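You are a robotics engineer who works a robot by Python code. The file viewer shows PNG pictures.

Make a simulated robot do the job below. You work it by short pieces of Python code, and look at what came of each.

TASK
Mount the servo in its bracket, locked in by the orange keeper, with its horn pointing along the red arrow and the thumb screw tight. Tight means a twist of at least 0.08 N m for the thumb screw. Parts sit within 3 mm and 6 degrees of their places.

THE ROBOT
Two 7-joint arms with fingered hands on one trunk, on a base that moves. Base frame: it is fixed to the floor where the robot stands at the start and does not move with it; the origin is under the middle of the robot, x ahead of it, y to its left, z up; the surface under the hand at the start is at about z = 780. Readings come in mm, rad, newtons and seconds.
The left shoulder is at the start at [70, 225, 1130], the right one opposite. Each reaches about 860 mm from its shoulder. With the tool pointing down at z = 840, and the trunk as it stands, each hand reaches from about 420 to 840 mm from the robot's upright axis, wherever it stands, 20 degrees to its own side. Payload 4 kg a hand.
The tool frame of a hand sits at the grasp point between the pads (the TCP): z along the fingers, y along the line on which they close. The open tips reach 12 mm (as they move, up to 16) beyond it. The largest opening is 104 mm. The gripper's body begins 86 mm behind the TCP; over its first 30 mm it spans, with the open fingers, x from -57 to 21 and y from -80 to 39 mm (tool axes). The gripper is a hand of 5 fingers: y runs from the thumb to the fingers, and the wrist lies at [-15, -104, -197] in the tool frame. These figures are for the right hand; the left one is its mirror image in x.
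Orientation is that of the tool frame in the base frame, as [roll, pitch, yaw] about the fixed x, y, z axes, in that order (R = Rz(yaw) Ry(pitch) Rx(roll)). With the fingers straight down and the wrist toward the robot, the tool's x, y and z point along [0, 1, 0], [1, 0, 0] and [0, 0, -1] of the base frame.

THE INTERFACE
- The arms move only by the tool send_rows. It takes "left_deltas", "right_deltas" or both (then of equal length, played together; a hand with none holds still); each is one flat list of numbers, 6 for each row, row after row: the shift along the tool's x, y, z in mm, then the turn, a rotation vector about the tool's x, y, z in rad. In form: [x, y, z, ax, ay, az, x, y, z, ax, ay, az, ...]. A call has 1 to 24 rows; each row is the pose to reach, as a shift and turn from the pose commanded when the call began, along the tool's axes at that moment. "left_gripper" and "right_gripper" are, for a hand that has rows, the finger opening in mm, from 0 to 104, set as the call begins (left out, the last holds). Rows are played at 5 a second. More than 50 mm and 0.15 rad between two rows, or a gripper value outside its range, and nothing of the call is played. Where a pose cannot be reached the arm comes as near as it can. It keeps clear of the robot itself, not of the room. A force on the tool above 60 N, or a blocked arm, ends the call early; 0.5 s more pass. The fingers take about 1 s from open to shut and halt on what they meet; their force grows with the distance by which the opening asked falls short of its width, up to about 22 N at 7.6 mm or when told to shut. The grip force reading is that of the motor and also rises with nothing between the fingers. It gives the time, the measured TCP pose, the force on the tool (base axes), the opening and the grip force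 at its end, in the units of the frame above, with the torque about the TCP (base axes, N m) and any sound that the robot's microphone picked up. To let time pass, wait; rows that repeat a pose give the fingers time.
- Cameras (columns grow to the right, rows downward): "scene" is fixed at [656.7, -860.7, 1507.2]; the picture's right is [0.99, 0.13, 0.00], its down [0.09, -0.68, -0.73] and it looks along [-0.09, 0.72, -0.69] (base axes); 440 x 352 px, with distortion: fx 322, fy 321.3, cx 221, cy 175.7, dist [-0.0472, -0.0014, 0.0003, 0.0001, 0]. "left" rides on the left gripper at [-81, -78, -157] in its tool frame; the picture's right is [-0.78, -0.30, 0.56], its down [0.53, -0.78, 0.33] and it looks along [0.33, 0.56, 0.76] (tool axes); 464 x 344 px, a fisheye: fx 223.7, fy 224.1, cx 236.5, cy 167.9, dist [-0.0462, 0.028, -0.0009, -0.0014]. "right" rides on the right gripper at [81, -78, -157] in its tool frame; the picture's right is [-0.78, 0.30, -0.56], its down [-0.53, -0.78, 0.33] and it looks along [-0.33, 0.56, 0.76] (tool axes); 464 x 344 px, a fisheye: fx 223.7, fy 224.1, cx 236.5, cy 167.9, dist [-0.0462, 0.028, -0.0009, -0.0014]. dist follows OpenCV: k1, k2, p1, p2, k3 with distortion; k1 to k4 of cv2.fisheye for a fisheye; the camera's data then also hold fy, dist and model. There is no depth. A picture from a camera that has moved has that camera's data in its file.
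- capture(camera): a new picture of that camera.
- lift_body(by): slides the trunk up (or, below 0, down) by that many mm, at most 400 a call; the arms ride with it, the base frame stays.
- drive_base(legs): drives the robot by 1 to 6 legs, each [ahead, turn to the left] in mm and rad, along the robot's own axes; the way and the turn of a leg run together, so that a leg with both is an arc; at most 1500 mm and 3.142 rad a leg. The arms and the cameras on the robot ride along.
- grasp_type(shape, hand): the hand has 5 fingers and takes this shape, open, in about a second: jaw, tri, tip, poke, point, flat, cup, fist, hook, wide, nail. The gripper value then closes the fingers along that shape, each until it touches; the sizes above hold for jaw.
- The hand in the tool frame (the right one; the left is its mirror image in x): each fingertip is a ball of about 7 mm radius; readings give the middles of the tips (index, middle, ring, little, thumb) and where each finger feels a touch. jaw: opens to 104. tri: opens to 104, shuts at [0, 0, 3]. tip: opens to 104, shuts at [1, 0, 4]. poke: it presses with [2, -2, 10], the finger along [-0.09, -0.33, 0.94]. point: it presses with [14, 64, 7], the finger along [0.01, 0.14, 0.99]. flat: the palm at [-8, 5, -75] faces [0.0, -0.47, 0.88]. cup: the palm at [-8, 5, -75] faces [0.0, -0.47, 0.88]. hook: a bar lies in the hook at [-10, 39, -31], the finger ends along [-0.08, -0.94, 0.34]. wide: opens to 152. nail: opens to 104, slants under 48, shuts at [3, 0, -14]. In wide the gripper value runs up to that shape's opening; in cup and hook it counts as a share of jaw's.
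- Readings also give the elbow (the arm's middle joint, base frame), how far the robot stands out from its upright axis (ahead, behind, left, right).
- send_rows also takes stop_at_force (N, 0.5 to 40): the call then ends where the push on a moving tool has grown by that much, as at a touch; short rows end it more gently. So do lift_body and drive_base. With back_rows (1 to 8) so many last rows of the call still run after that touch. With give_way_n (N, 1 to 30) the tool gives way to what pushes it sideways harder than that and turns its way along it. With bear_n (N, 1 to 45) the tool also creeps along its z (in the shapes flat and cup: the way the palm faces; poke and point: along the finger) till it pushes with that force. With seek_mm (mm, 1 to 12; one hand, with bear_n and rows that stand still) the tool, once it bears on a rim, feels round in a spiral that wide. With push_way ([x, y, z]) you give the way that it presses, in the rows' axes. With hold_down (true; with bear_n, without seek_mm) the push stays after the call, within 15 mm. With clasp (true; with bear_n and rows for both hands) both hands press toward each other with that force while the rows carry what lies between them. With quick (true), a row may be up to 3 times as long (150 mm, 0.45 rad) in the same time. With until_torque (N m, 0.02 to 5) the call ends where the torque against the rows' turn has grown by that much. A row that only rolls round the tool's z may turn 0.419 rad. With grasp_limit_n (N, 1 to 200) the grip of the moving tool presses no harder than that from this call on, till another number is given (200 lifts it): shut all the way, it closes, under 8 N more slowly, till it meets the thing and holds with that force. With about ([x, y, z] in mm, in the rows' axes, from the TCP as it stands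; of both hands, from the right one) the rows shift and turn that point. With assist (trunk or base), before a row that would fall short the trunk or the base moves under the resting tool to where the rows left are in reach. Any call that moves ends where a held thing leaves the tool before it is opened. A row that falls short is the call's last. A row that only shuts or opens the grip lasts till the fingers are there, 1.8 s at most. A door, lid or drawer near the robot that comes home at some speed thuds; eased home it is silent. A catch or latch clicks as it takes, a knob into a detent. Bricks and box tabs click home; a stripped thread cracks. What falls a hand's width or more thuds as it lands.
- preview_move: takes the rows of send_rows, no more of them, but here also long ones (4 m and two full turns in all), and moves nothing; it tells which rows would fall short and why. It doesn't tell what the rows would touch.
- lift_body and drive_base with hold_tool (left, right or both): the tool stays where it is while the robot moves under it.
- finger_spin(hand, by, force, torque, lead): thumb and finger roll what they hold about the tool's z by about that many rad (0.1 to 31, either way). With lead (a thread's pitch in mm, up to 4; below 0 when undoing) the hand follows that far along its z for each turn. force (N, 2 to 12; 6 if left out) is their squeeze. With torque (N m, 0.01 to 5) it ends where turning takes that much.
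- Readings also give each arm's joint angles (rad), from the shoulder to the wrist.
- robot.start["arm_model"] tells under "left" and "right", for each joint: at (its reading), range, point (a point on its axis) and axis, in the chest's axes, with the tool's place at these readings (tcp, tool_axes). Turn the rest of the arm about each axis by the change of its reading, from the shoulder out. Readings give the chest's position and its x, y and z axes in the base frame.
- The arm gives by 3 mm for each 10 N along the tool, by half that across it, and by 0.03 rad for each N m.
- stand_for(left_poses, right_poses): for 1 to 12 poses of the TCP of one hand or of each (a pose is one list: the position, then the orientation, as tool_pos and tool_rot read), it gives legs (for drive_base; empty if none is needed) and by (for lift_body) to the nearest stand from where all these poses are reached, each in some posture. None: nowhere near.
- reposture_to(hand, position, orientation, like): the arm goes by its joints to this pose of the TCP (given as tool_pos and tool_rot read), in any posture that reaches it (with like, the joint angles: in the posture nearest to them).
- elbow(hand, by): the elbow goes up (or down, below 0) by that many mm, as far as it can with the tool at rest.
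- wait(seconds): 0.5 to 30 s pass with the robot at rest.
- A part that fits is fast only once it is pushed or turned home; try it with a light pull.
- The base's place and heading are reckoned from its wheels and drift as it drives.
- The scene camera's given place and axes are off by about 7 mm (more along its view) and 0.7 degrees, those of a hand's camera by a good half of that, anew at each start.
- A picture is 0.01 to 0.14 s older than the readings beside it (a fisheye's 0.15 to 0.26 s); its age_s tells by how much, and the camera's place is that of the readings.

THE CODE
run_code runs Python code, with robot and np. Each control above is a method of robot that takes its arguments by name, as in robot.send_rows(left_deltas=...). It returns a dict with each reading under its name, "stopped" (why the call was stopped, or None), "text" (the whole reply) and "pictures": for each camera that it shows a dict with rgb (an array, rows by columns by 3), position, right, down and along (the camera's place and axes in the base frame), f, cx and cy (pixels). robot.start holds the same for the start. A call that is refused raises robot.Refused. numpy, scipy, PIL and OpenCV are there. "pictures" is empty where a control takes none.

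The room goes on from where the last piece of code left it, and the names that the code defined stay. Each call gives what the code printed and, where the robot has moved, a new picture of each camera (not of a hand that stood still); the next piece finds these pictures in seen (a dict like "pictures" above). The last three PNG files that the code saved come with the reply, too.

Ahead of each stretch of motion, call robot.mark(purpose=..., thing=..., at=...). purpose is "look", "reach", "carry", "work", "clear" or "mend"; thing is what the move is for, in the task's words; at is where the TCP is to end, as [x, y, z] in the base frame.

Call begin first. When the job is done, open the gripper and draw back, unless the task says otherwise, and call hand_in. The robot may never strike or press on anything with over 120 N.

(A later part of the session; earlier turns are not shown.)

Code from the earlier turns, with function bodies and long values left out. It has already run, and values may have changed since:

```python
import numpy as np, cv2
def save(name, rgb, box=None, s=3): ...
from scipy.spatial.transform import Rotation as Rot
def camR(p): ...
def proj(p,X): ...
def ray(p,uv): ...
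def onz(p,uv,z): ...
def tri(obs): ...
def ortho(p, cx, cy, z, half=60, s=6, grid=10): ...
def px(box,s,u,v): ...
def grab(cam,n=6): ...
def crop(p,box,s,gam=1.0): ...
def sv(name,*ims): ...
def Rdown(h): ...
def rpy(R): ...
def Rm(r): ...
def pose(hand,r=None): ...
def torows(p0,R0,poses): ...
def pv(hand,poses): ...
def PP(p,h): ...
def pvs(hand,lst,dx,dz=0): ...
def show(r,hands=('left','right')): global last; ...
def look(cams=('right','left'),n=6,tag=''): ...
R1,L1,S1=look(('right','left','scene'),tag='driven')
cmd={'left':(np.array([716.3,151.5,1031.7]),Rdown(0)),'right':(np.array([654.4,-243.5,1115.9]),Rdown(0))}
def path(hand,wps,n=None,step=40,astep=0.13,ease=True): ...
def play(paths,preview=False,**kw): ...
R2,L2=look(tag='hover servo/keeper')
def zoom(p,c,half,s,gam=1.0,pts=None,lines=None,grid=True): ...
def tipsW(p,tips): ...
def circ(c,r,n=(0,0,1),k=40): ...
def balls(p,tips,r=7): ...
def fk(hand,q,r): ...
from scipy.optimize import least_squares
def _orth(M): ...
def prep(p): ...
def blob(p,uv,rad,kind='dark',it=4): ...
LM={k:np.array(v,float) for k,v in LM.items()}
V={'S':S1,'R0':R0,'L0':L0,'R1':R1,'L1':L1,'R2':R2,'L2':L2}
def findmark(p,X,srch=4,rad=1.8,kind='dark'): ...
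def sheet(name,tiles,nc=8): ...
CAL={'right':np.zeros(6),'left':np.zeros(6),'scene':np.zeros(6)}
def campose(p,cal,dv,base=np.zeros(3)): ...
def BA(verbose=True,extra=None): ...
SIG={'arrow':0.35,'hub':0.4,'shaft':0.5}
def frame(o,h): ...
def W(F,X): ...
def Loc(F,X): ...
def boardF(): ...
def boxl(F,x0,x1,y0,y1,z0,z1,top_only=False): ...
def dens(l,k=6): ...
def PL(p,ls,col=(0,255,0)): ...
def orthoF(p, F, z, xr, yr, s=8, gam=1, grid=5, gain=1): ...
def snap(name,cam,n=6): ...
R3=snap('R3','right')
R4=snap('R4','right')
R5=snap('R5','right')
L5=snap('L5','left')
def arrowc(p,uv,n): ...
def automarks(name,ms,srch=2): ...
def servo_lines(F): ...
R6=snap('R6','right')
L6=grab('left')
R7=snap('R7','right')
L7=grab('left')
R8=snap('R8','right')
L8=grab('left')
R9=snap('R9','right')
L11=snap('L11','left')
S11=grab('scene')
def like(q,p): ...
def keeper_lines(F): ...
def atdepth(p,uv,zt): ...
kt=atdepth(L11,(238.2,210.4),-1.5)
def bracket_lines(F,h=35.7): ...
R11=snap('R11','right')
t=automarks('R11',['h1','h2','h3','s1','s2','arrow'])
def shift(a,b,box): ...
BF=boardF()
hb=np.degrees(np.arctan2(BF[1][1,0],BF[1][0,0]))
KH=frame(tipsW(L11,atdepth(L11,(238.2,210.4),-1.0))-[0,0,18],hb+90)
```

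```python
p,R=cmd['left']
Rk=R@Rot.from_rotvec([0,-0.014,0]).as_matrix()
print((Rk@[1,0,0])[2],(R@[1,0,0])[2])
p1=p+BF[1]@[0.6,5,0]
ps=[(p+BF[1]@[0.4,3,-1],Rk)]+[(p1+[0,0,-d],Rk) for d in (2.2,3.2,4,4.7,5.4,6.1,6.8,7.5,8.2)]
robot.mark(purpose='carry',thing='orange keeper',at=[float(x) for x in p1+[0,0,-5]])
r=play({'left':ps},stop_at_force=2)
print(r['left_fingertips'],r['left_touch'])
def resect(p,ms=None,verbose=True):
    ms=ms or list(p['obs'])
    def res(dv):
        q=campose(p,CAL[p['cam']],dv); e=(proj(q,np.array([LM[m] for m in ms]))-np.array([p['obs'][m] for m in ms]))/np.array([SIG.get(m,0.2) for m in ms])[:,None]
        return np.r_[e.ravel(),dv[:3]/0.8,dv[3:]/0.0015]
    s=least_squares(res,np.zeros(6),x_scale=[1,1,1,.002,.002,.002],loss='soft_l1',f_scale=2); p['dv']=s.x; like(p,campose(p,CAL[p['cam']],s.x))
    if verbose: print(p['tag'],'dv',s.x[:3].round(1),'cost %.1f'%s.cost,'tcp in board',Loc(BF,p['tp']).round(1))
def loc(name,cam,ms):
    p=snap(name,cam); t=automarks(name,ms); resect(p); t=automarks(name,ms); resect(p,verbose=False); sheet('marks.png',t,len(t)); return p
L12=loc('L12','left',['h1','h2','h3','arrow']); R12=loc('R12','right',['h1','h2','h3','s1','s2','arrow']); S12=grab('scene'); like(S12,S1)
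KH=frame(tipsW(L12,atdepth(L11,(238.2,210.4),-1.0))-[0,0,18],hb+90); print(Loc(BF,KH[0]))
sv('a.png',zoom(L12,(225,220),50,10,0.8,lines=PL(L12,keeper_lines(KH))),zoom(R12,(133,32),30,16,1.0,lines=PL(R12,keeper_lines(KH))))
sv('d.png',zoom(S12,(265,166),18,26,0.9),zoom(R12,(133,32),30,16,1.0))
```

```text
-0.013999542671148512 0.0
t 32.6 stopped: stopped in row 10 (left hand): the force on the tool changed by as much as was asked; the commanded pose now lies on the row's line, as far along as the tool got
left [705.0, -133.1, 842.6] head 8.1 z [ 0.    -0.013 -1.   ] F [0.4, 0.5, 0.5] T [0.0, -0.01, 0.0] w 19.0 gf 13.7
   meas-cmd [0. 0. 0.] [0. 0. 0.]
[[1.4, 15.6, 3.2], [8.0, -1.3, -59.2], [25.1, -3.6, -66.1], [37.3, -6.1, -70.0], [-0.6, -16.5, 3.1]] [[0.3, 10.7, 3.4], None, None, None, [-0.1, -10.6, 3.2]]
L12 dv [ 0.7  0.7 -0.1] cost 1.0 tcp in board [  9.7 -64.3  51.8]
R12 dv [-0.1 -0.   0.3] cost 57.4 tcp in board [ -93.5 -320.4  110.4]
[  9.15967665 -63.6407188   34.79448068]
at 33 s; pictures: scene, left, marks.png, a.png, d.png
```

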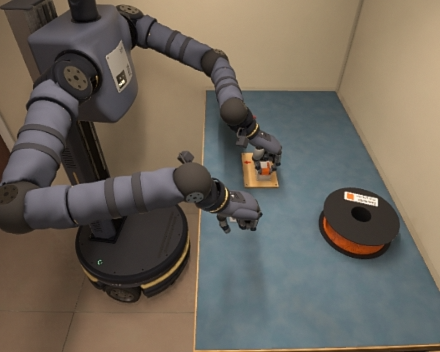

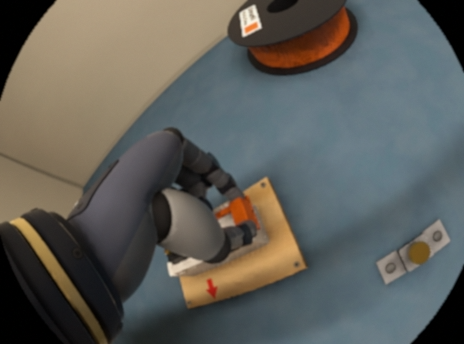

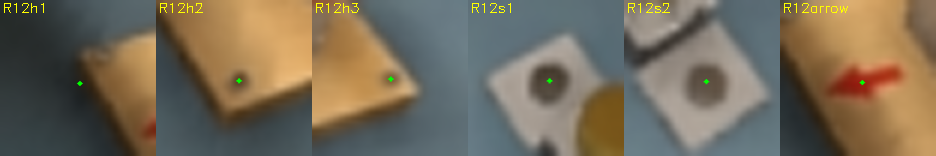

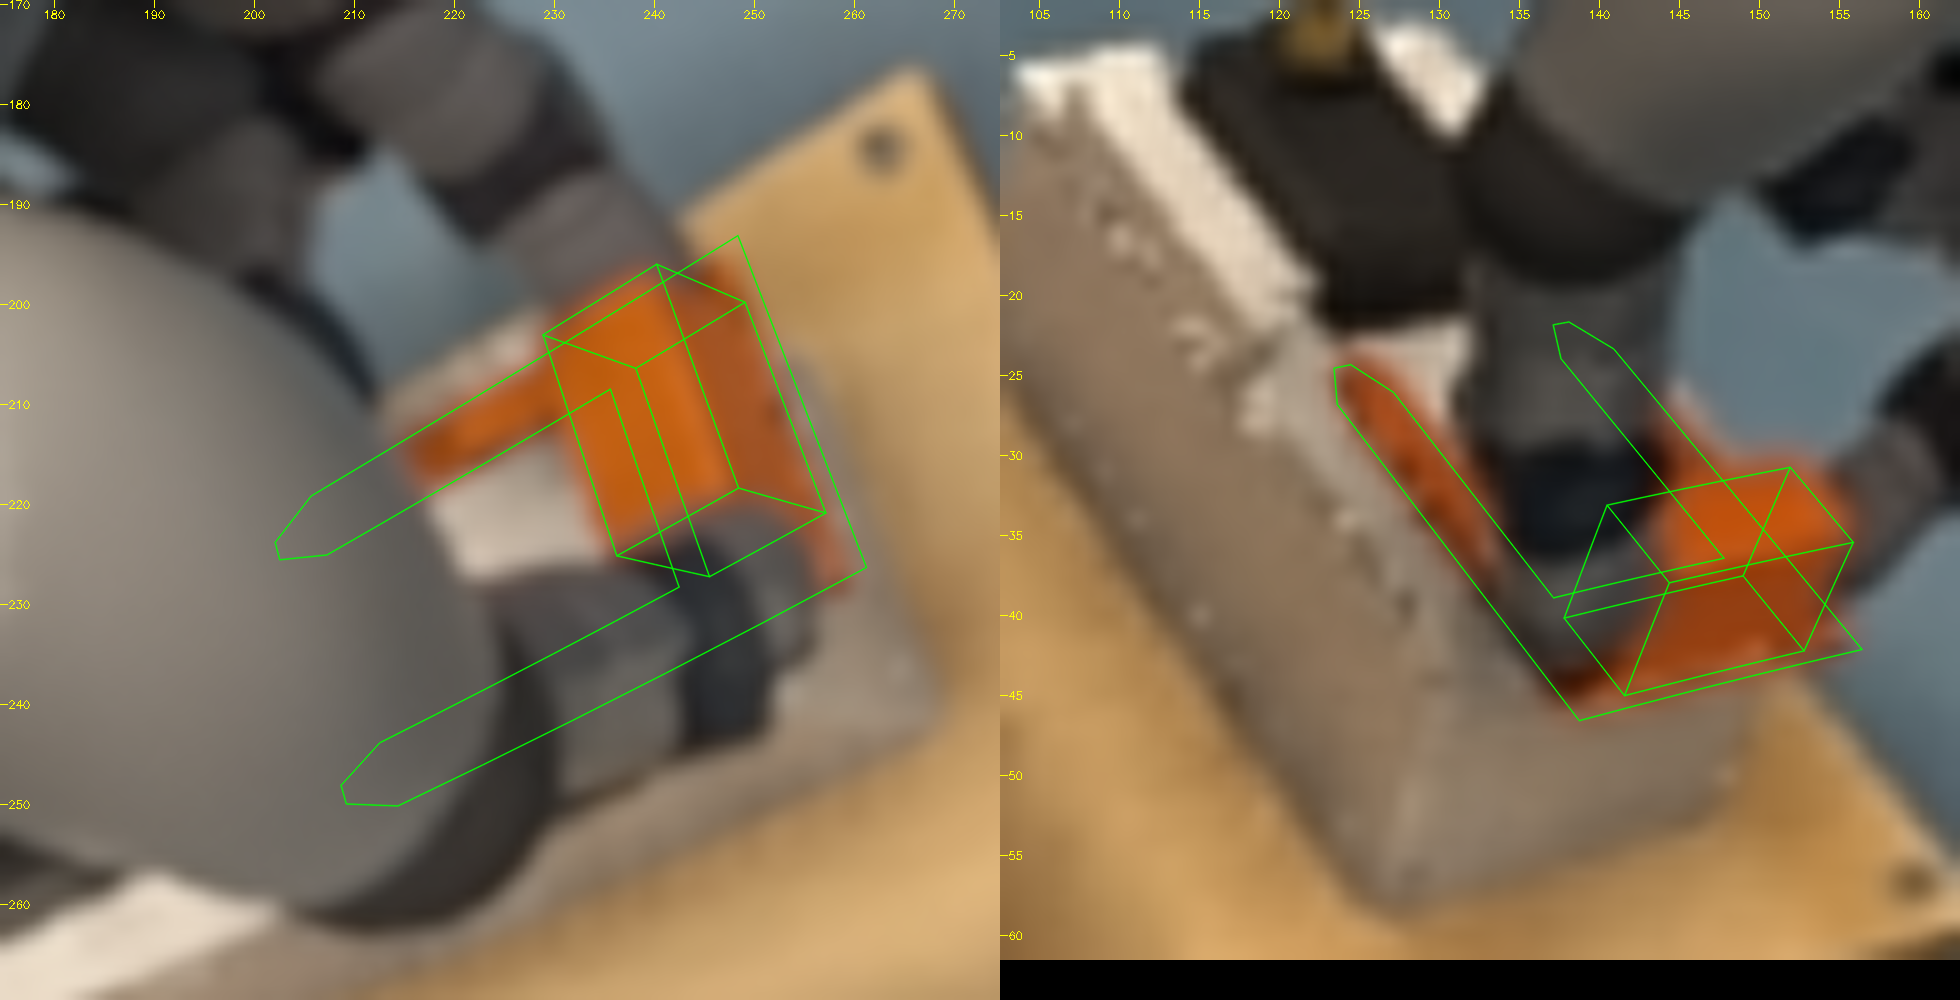

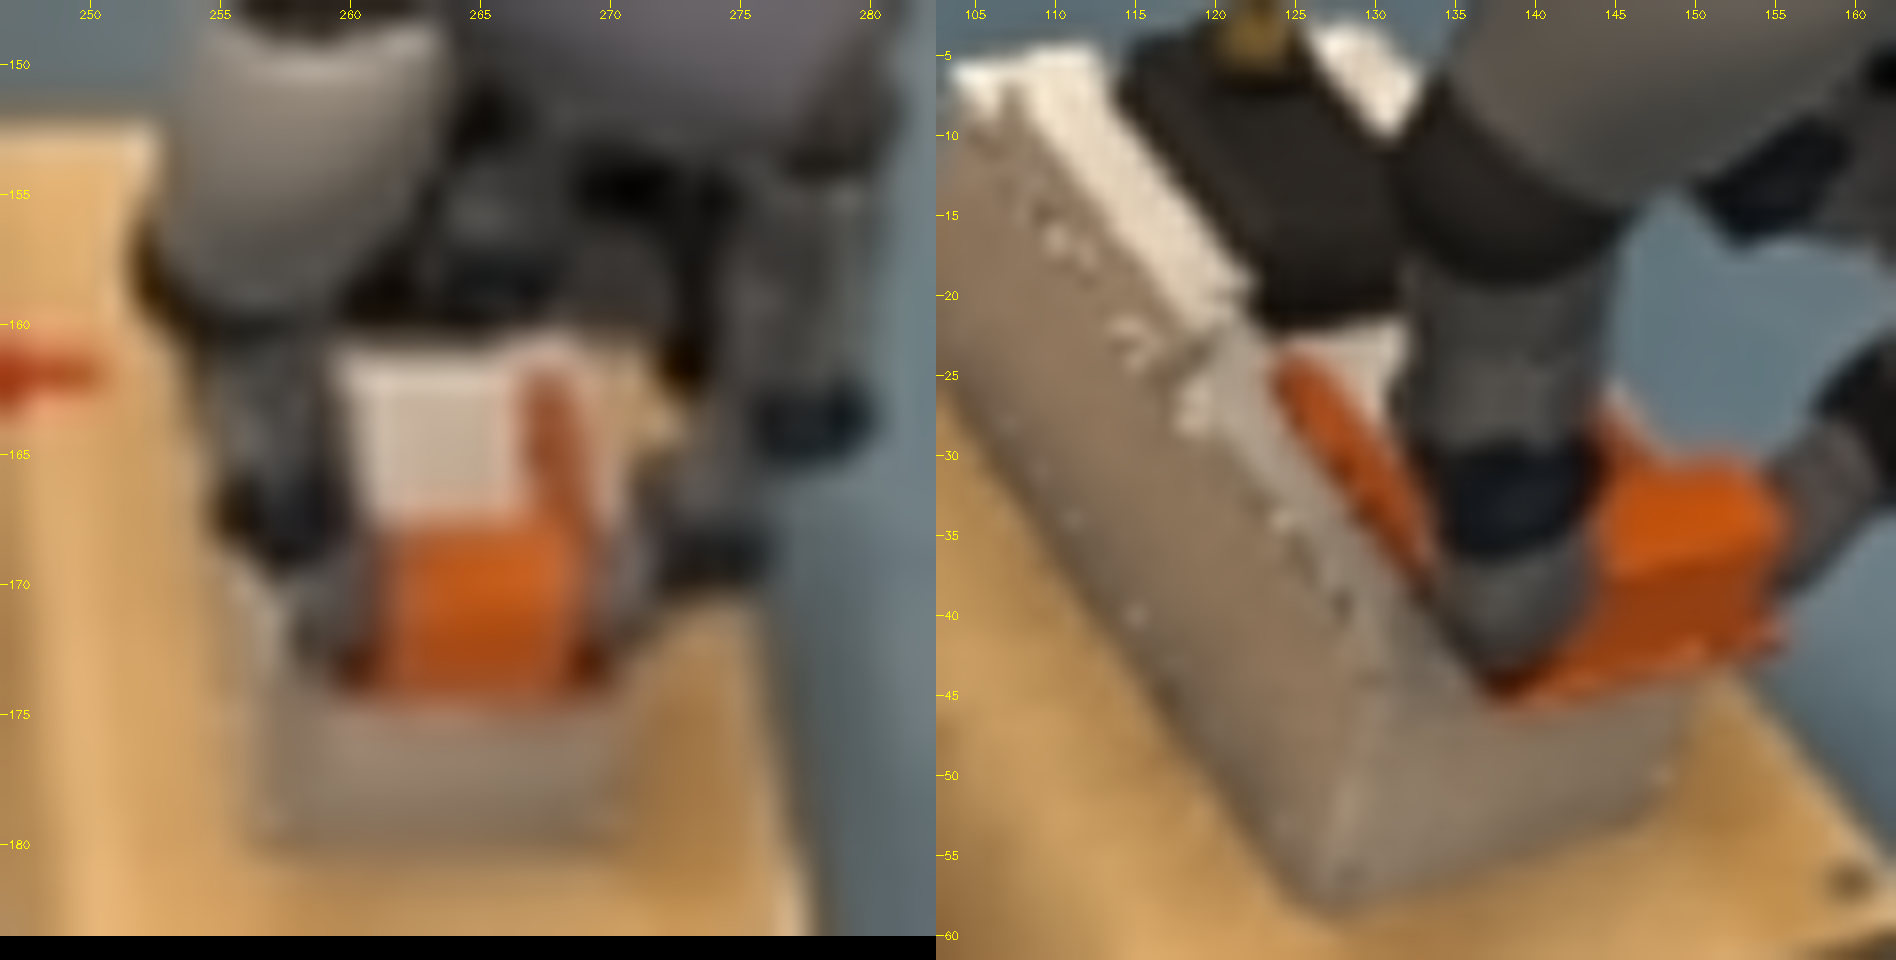

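```python
V.pop('R12')
p,R=cmd['left']; Rk=Rot.from_rotvec([0,0,0.01]).as_matrix()@R
ps=[(p+BF[1]@[-0.8 if d>1 else -0.5,d,0],Rk) for d in (1,3,5,7.5,10,13,16,20,25,30,35,40,44,47,50,52,54,56,58)]
robot.mark(purpose='work',thing='orange keeper',at=[float(x) for x in p+BF[1]@[-0.8,56,0]])
r=play({'left':ps},stop_at_force=5)
print(r['left_fingertips'],r['left_touch'],[l for l in r['text'].split('\n') if 'sound' in l or 'heard' in l])
L13=loc('L13','left',['h1','h2','h3','arrow']); R13=loc('R13','right',['h2','h3','s1','s2','arrow']); S13=grab('scene'); like(S13,S1)
KH=frame(tipsW(L13,atdepth(L11,(238.2,210.4),-1.0))-[0,0,18],hb+90); print(Loc(BF,KH[0]))
sv('a.png',zoom(L13,(225,220),50,10,0.8,lines=PL(L13,keeper_lines(KH))),zoom(R13,(130,28),30,16,1.0))
```

```text
t 37.2 stopped: stopped in row 19 (left hand): the force on the tool changed by as much as was asked; the commanded pose now lies on the row's line, as far along as the tool got
left [697.2, -80.4, 842.7] head 8.4 z [-0.001 -0.013 -1.   ] F [-0.3, -3.5, -0.2] T [-0.03, -0.03, 0.02] w 18.5 gf 14.1
   meas-cmd [0. 0. 0.] [0. 0. 0.]
[[0.2, 15.0, 4.4], [8.0, -1.3, -59.2], [25.1, -3.6, -66.1], [37.3, -6.1, -70.0], [-1.4, -15.8, 3.3]] [[-0.2, 10.2, 3.8], None, None, None, [-0.4, -11.3, 3.0]] []
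L13 dv [1.3 0.2 0.3] cost 95.9 tcp in board [  9.5 -11.3  53.3]
R13 dv [-0.   0.4  0.5] cost 1.9 tcp in board [ -93.4 -320.7  110.2]
[  9.00465109 -10.56322066  36.28230854]
at 37 s; pictures: scene, left, marks.png, a.png
```

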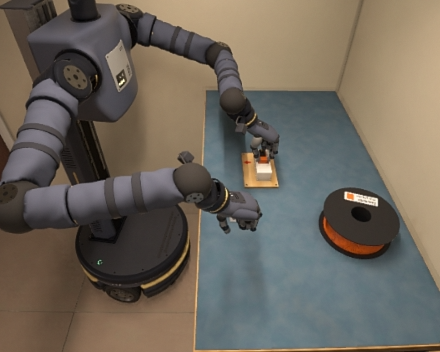

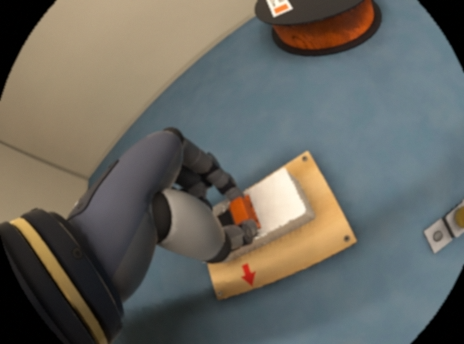

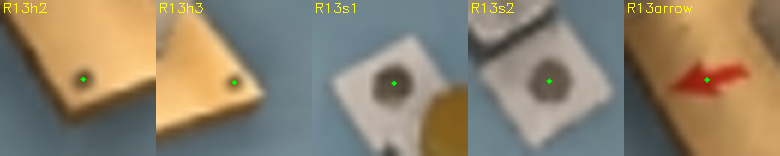

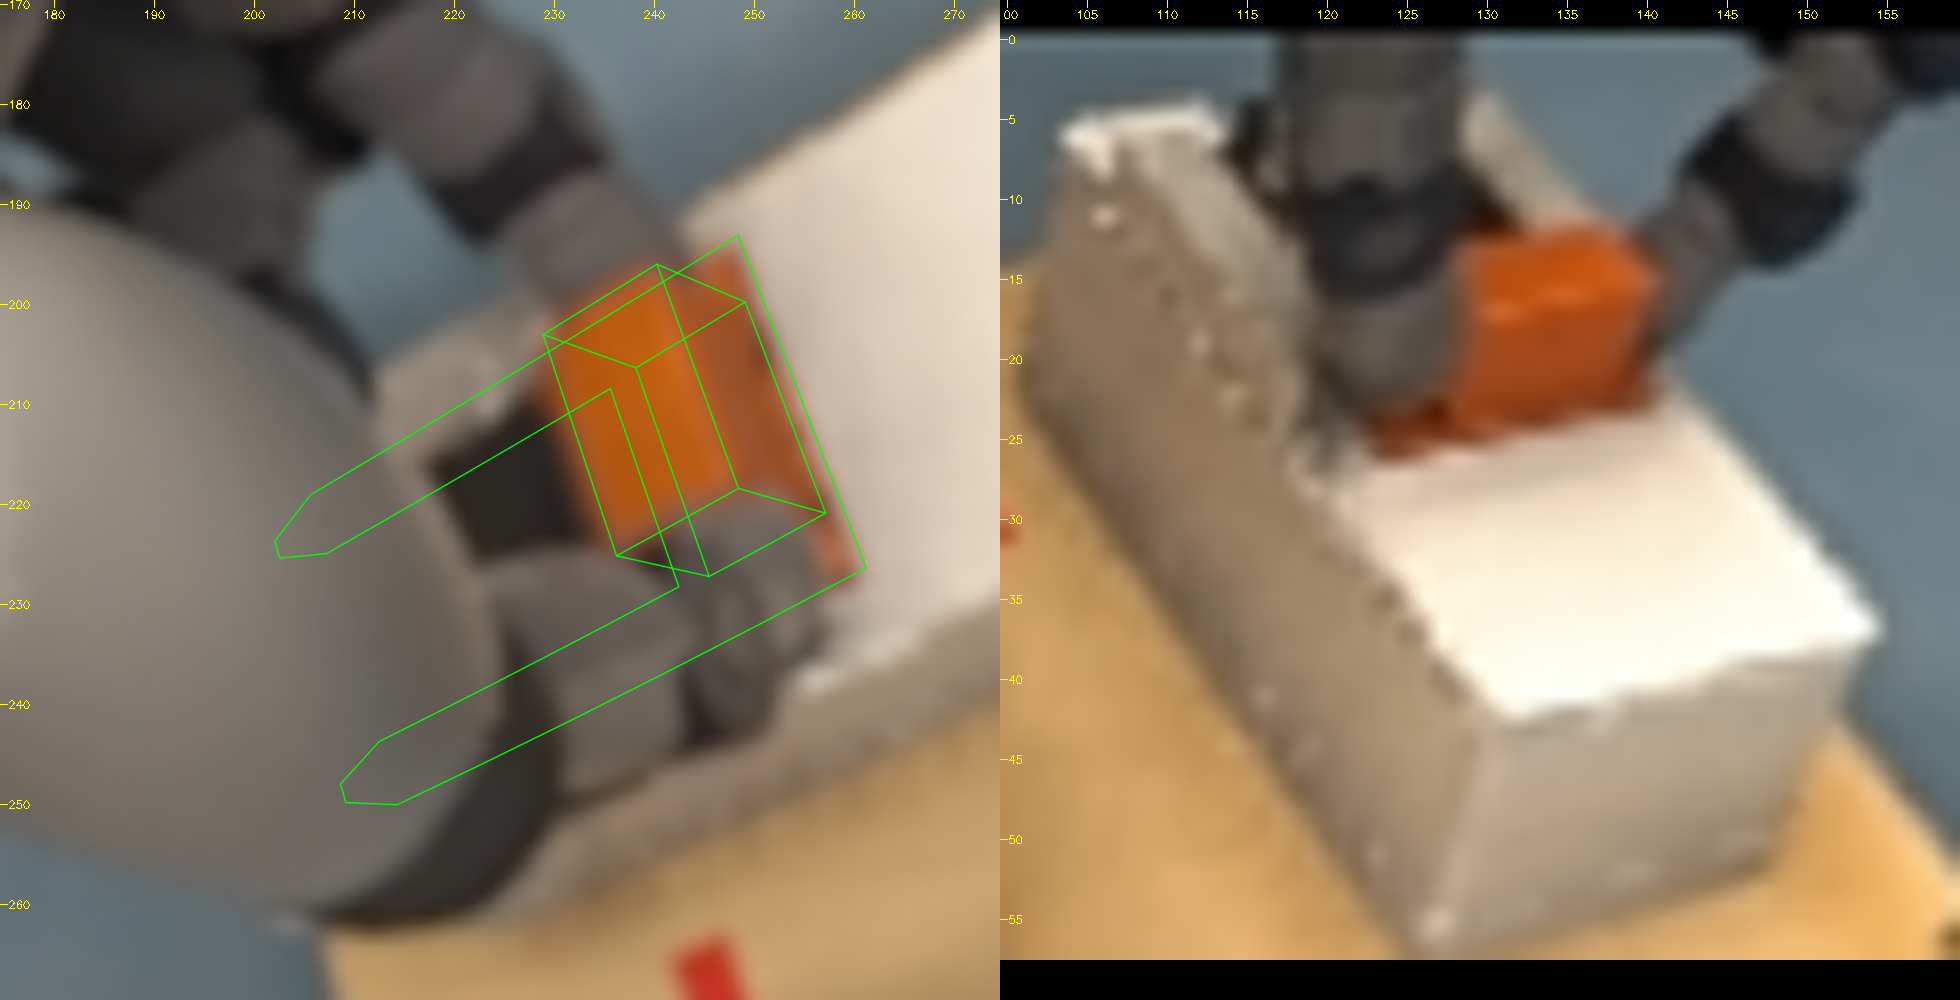

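```python
L13['obs'].pop('h1'); resect(L13)
p,R=cmd['left']
ps=[(p+BF[1]@[0,d,0],R) for d in (1,2,3,4,5,6,7,8)]
robot.mark(purpose='work',thing='orange keeper',at=[float(x) for x in p+BF[1]@[0,4,0]])
r=play({'left':ps},stop_at_force=12)
print(r['text'])
L14=loc('L14','left',['h2','h3','arrow']); R14=loc('R14','right',['h2','h3','s1','s2','arrow'])
KH=frame(tipsW(L14,atdepth(L11,(238.2,210.4),-1.0))-[0,0,18],hb+90); print(Loc(BF,KH[0]))
sv('a.png',zoom(L14,(225,220),50,10,0.8,lines=PL(L14,keeper_lines(KH))),zoom(R14,(130,28),30,16,1.0))
```

```text
L13 dv [ 0.9  0.2 -0.1] cost 0.7 tcp in board [  9.2 -11.2  53. ]
t 39.1 stopped: None
left [696.1, -79.3, 842.0] head 8.0 z [ 0.006 -0.02  -1.   ] F [3.1, -13.2, 1.0] T [-0.03, -0.08, -0.1] w 16.4 gf 13.9
   meas-cmd [ 0.  -6.8 -0.7] [-0.0072 -0.0063 -0.0059]
time_s: 39.1
left_tool_pos: [696.1, -79.3, 842.0]
left_tool_rot: [3.139, 0.021, 1.711]
left_contact_force: [3.1, -13.2, 1.0]
left_torque: [-0.03, -0.08, -0.1]
left_gripper_width: 16.4
left_gripper_force: 13.9
left_shape: tip
left_fingertips: [[0.1, 16.4, 4.0], [8.0, -1.3, -59.2], [25.1, -3.6, -66.1], [37.3, -6.1, -70.0], [-2.9, -15.5, 3.0]]
left_touch: [[-0.1, 11.5, 3.8], -, -, -, [-2.2, -9.8, 3.0]]
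left_joint angles: [1.264, 0.075, -1.477, 1.475, 0.614, -1.553, 1.522]
left_elbow: [511.5, 228.8, 1034.7]
right_tool_pos: [638.8, -402.7, 899.5]
right_tool_rot: [3.14, -0.001, 2.09]
right_contact_force: [-0.3, -0.3, -0.4]
right_torque: [-0.01, 0.0, 0.01]
right_gripper_width: 31.6
right_gripper_force: 0.1
right_shape: tri
right_fingertips: [[8.8, 24.2, 4.4], [-7.6, 22.6, 4.1], [-24.6, -7.3, -55.7], [-36.2, -7.3, -61.7], [-0.1, -23.8, 2.4]]
right_joint angles: [0.621, 1.354, -0.585, 1.782, 1.543, -1.019, -0.229]
right_elbow: [259.8, -546.5, 1075.6]
left joints allow a turn about the tool's z of: [2.443, -1.222]
trunk travel left (down, up): [-627.0, 313.0]
robot x, y, heading: [128.3, 2.2, -0.001]
stands out: [613.0, 270.0, 308.0, 615.0]
chest position: [127.2, -3.1, 1132.7]
chest axes: [[1.0, -0.0012, -0.0006], [0.0012, 1.0, 0.0022], [0.0006, -0.0022, 1.0]]
L14 dv [0.  0.7 0.3] cost 0.5 tcp in board [ 8.5 -9.4 52.7]
R14 dv [ 0.2 -0.1  0.2] cost 0.8 tcp in board [ -93.5 -322.   109.5]
[ 7.9534835  -8.66081468 35.7214146 ]
at 39 s; pictures: scene, marks.png, a.png
```

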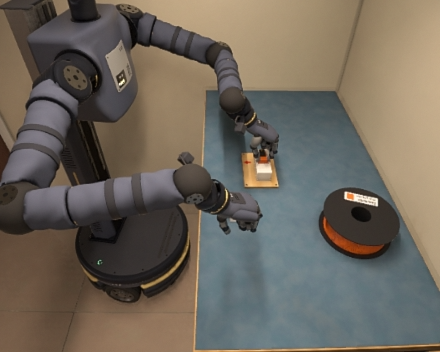

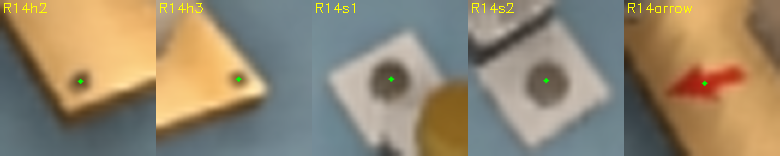

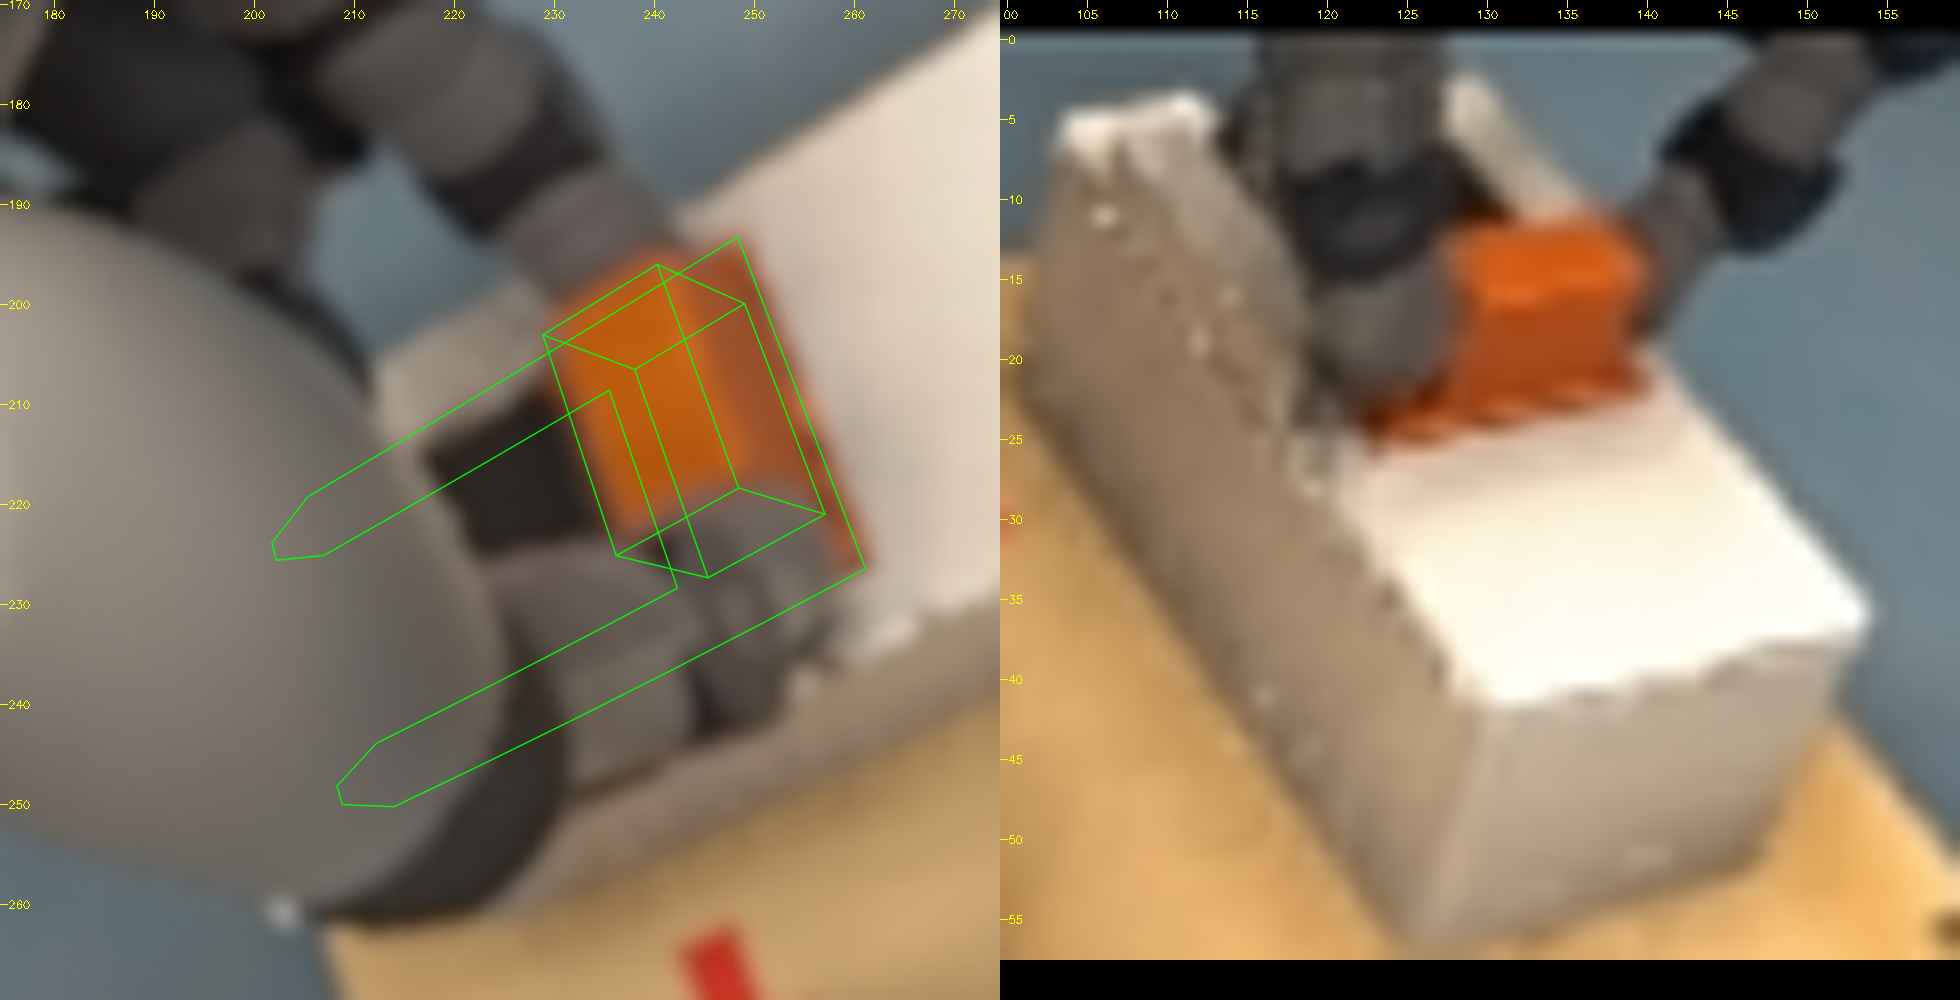

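```python
p,R=cmd['left']
robot.mark(purpose='work',thing='orange keeper',at=[float(x) for x in p+BF[1]@[0,-11,0]])
ps=[(p+BF[1]@[0,-d,0],R) for d in (4,8,10,11.5,11.5,11.5)]
r=play({'left':ps}); print(r['left_mean force'],r['left_fingertips'],r['left_touch'])
L15=loc('L15','left',['h2','h3','arrow']); R15=loc('R15','right',['h2','h3','s1','s2','arrow'])
sheet('a.png',[orthoF(q,BF,35.7+18,(-15,35),(-35,15),11,0.8) for q in (L13,L14,L15,R13,R14,R15)],3)
```

```text
t 40.3 stopped: None
left [697.1, -82.7, 841.4] head 8.7 z [ 0.001 -0.013 -1.   ] F [0.3, 2.5, 2.9] T [-0.02, -0.03, 0.03] w 16.1 gf 13.8
   meas-cmd [-0.6  1.2 -1.3] [ 0.0003 -0.002   0.005 ]
[-0.37, 1.21, 2.07] [[-0.5, 15.5, 3.8], [8.0, -1.3, -59.2], [25.1, -3.6, -66.1], [37.3, -6.1, -70.0], [1.0, -16.1, 2.9]] [[-1.2, 10.8, 4.0], None, None, None, [1.5, -10.8, 3.7]]
L15 dv [-0.   1.3  0.5] cost 1.6 tcp in board [  8.7 -12.8  52.1]
R15 dv [-1.   0.3  0.2] cost 2.5 tcp in board [ -94.2 -320.1  110.2]
at 40 s; pictures: scene, left, marks.png, a.png
```

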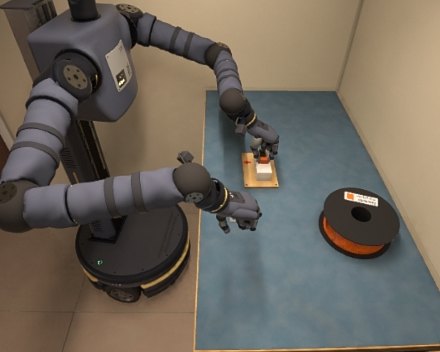

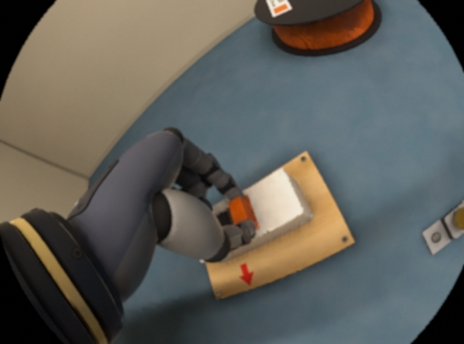

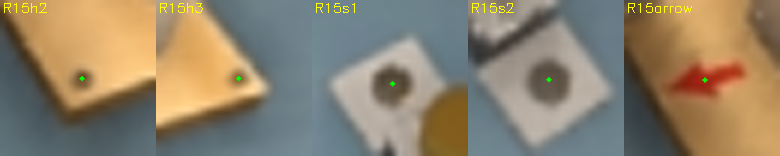

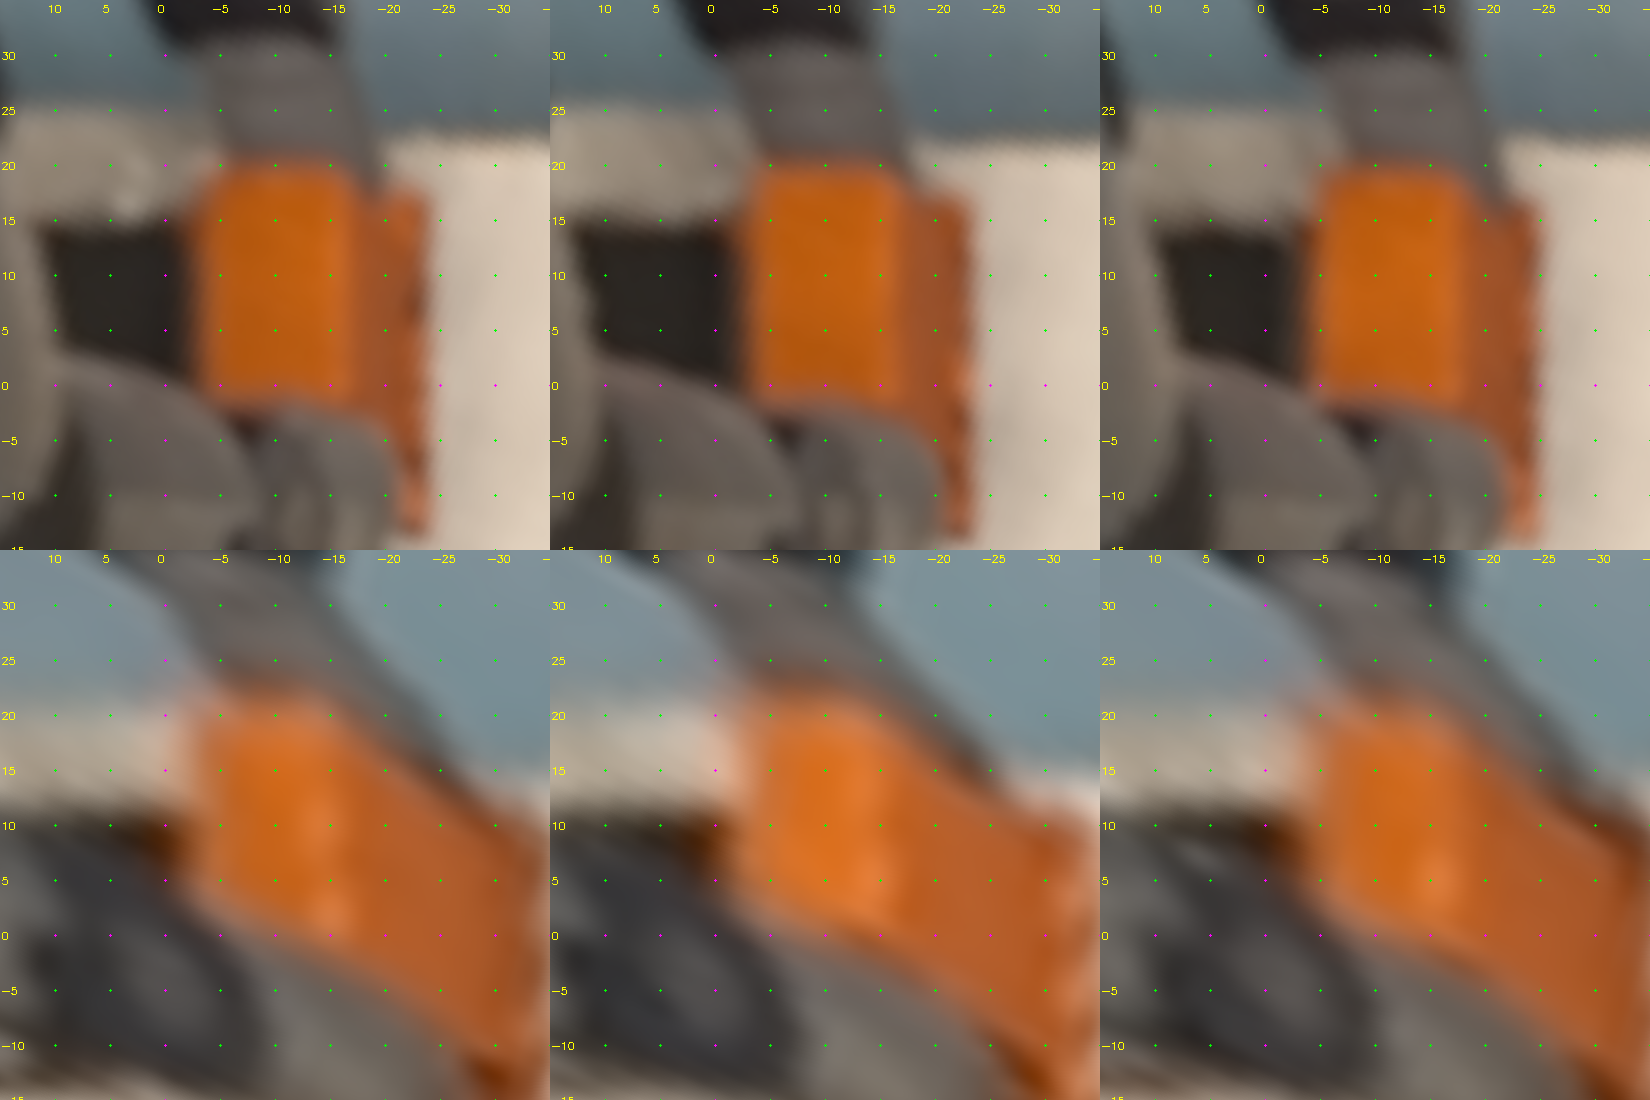

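```python
KF=frame([LM['knob'][0],LM['knob'][1],781],2)
sheet('a.png',[orthoF(p,KF,z,(-14,58),(-22,24),11,1) for z in (3.3,17.4) for p in (R5,R6,R8,L2)],4)
sv('b.png',orthoF(R8,BF,44.5,(-10,28),(-12,56),14,0.6),orthoF(L12,frame(tipsW(L12,atdepth(L11,(238.2,210.4),-1.0))-[0,0,18],hb+90),3.3,(-12,40),(-22,22),12,0.8))
```

```text
at 40 s; pictures: b.png
```

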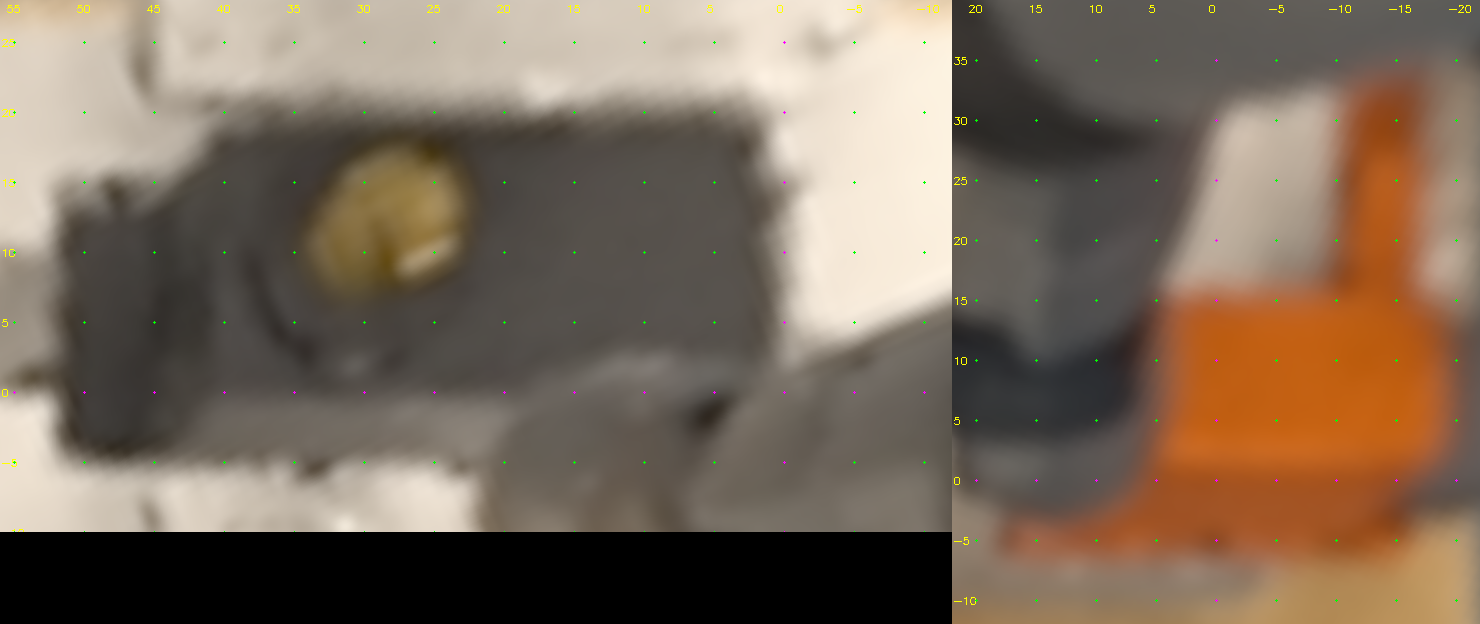

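View /workdir/runs/start0/a.png

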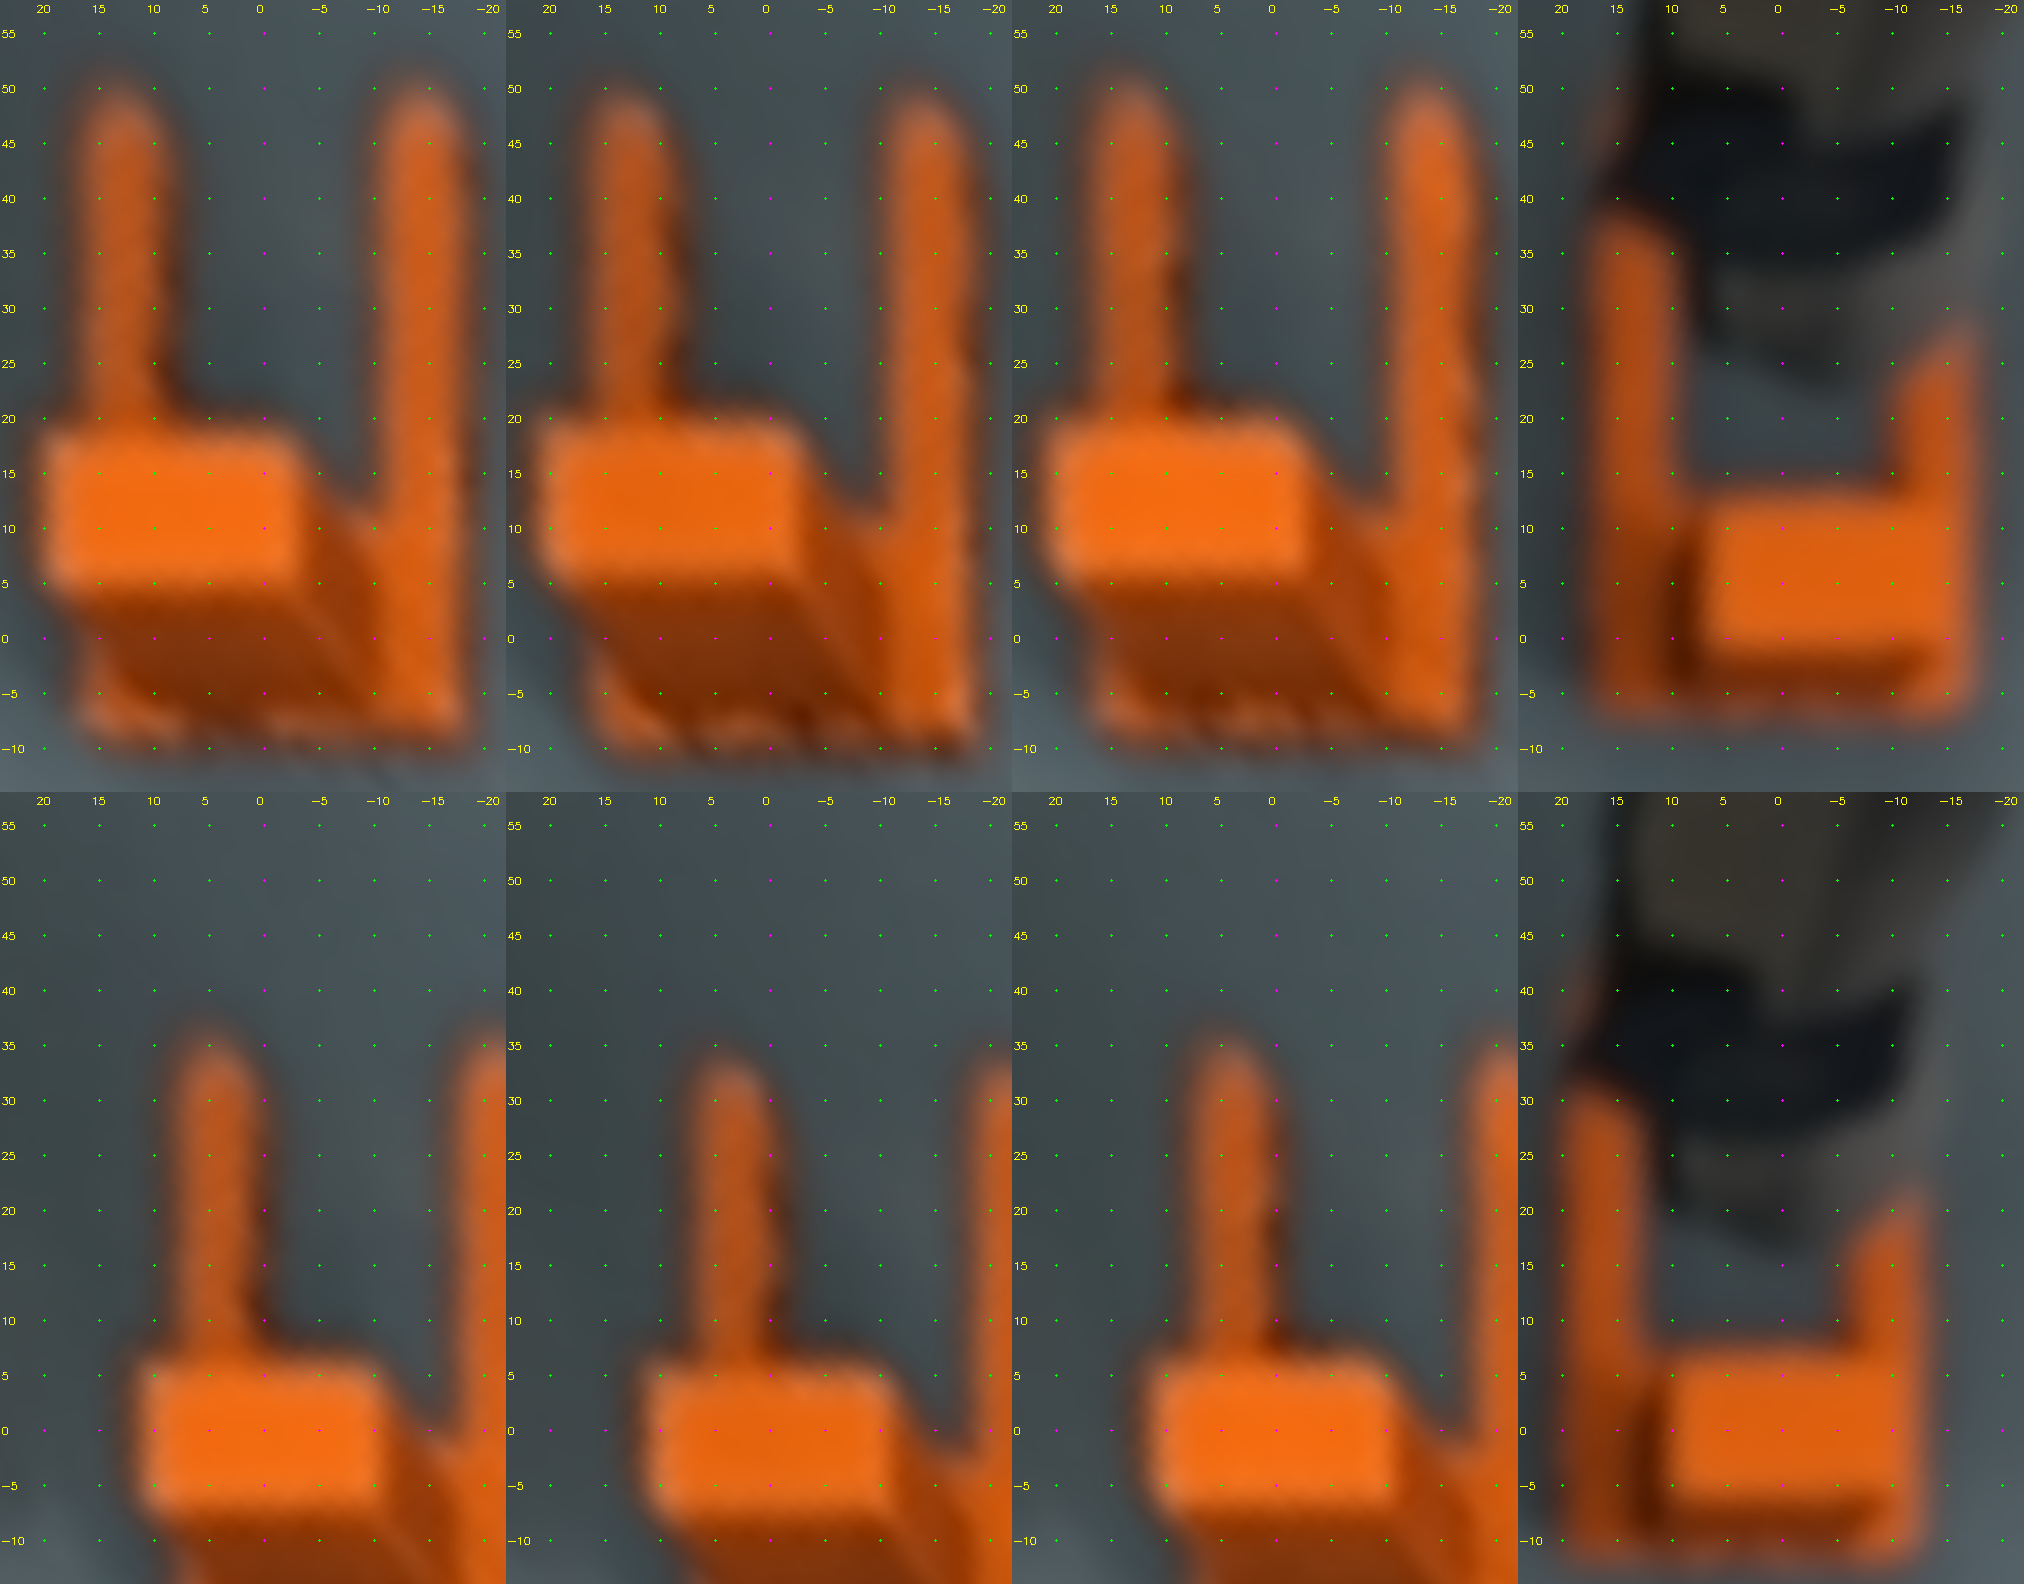

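```python
def shaftview(p,uv,dist_z,h,half=8,s=22,gam=0.8,gain=1.4):
    c=onz(p,uv,dist_z)[0]; return orthoF(p,frame(c,h),0,(-half,half),(-half,half),s,gam,grid=4,gain=gain)
ims=[shaftview(R2,(196.9,215.6),829.2,29.4),shaftview(R3,(230.1,203.9),829.2,29.4),shaftview(R4,(233.3,204.0),829.2,29.4),shaftview(R5,(233.0,204.3),882.7,8),
shaftview(R6,(233.0,204.3),R6['tp'][2]+11.5,8),shaftview(R7,(233.0,204.3),R7['tp'][2]+11.5,8),shaftview(R8,(218.8,211.4),843.9,8)]
sheet('e.png',ims,4)
```

```text
at 40 s; pictures: e.png
```

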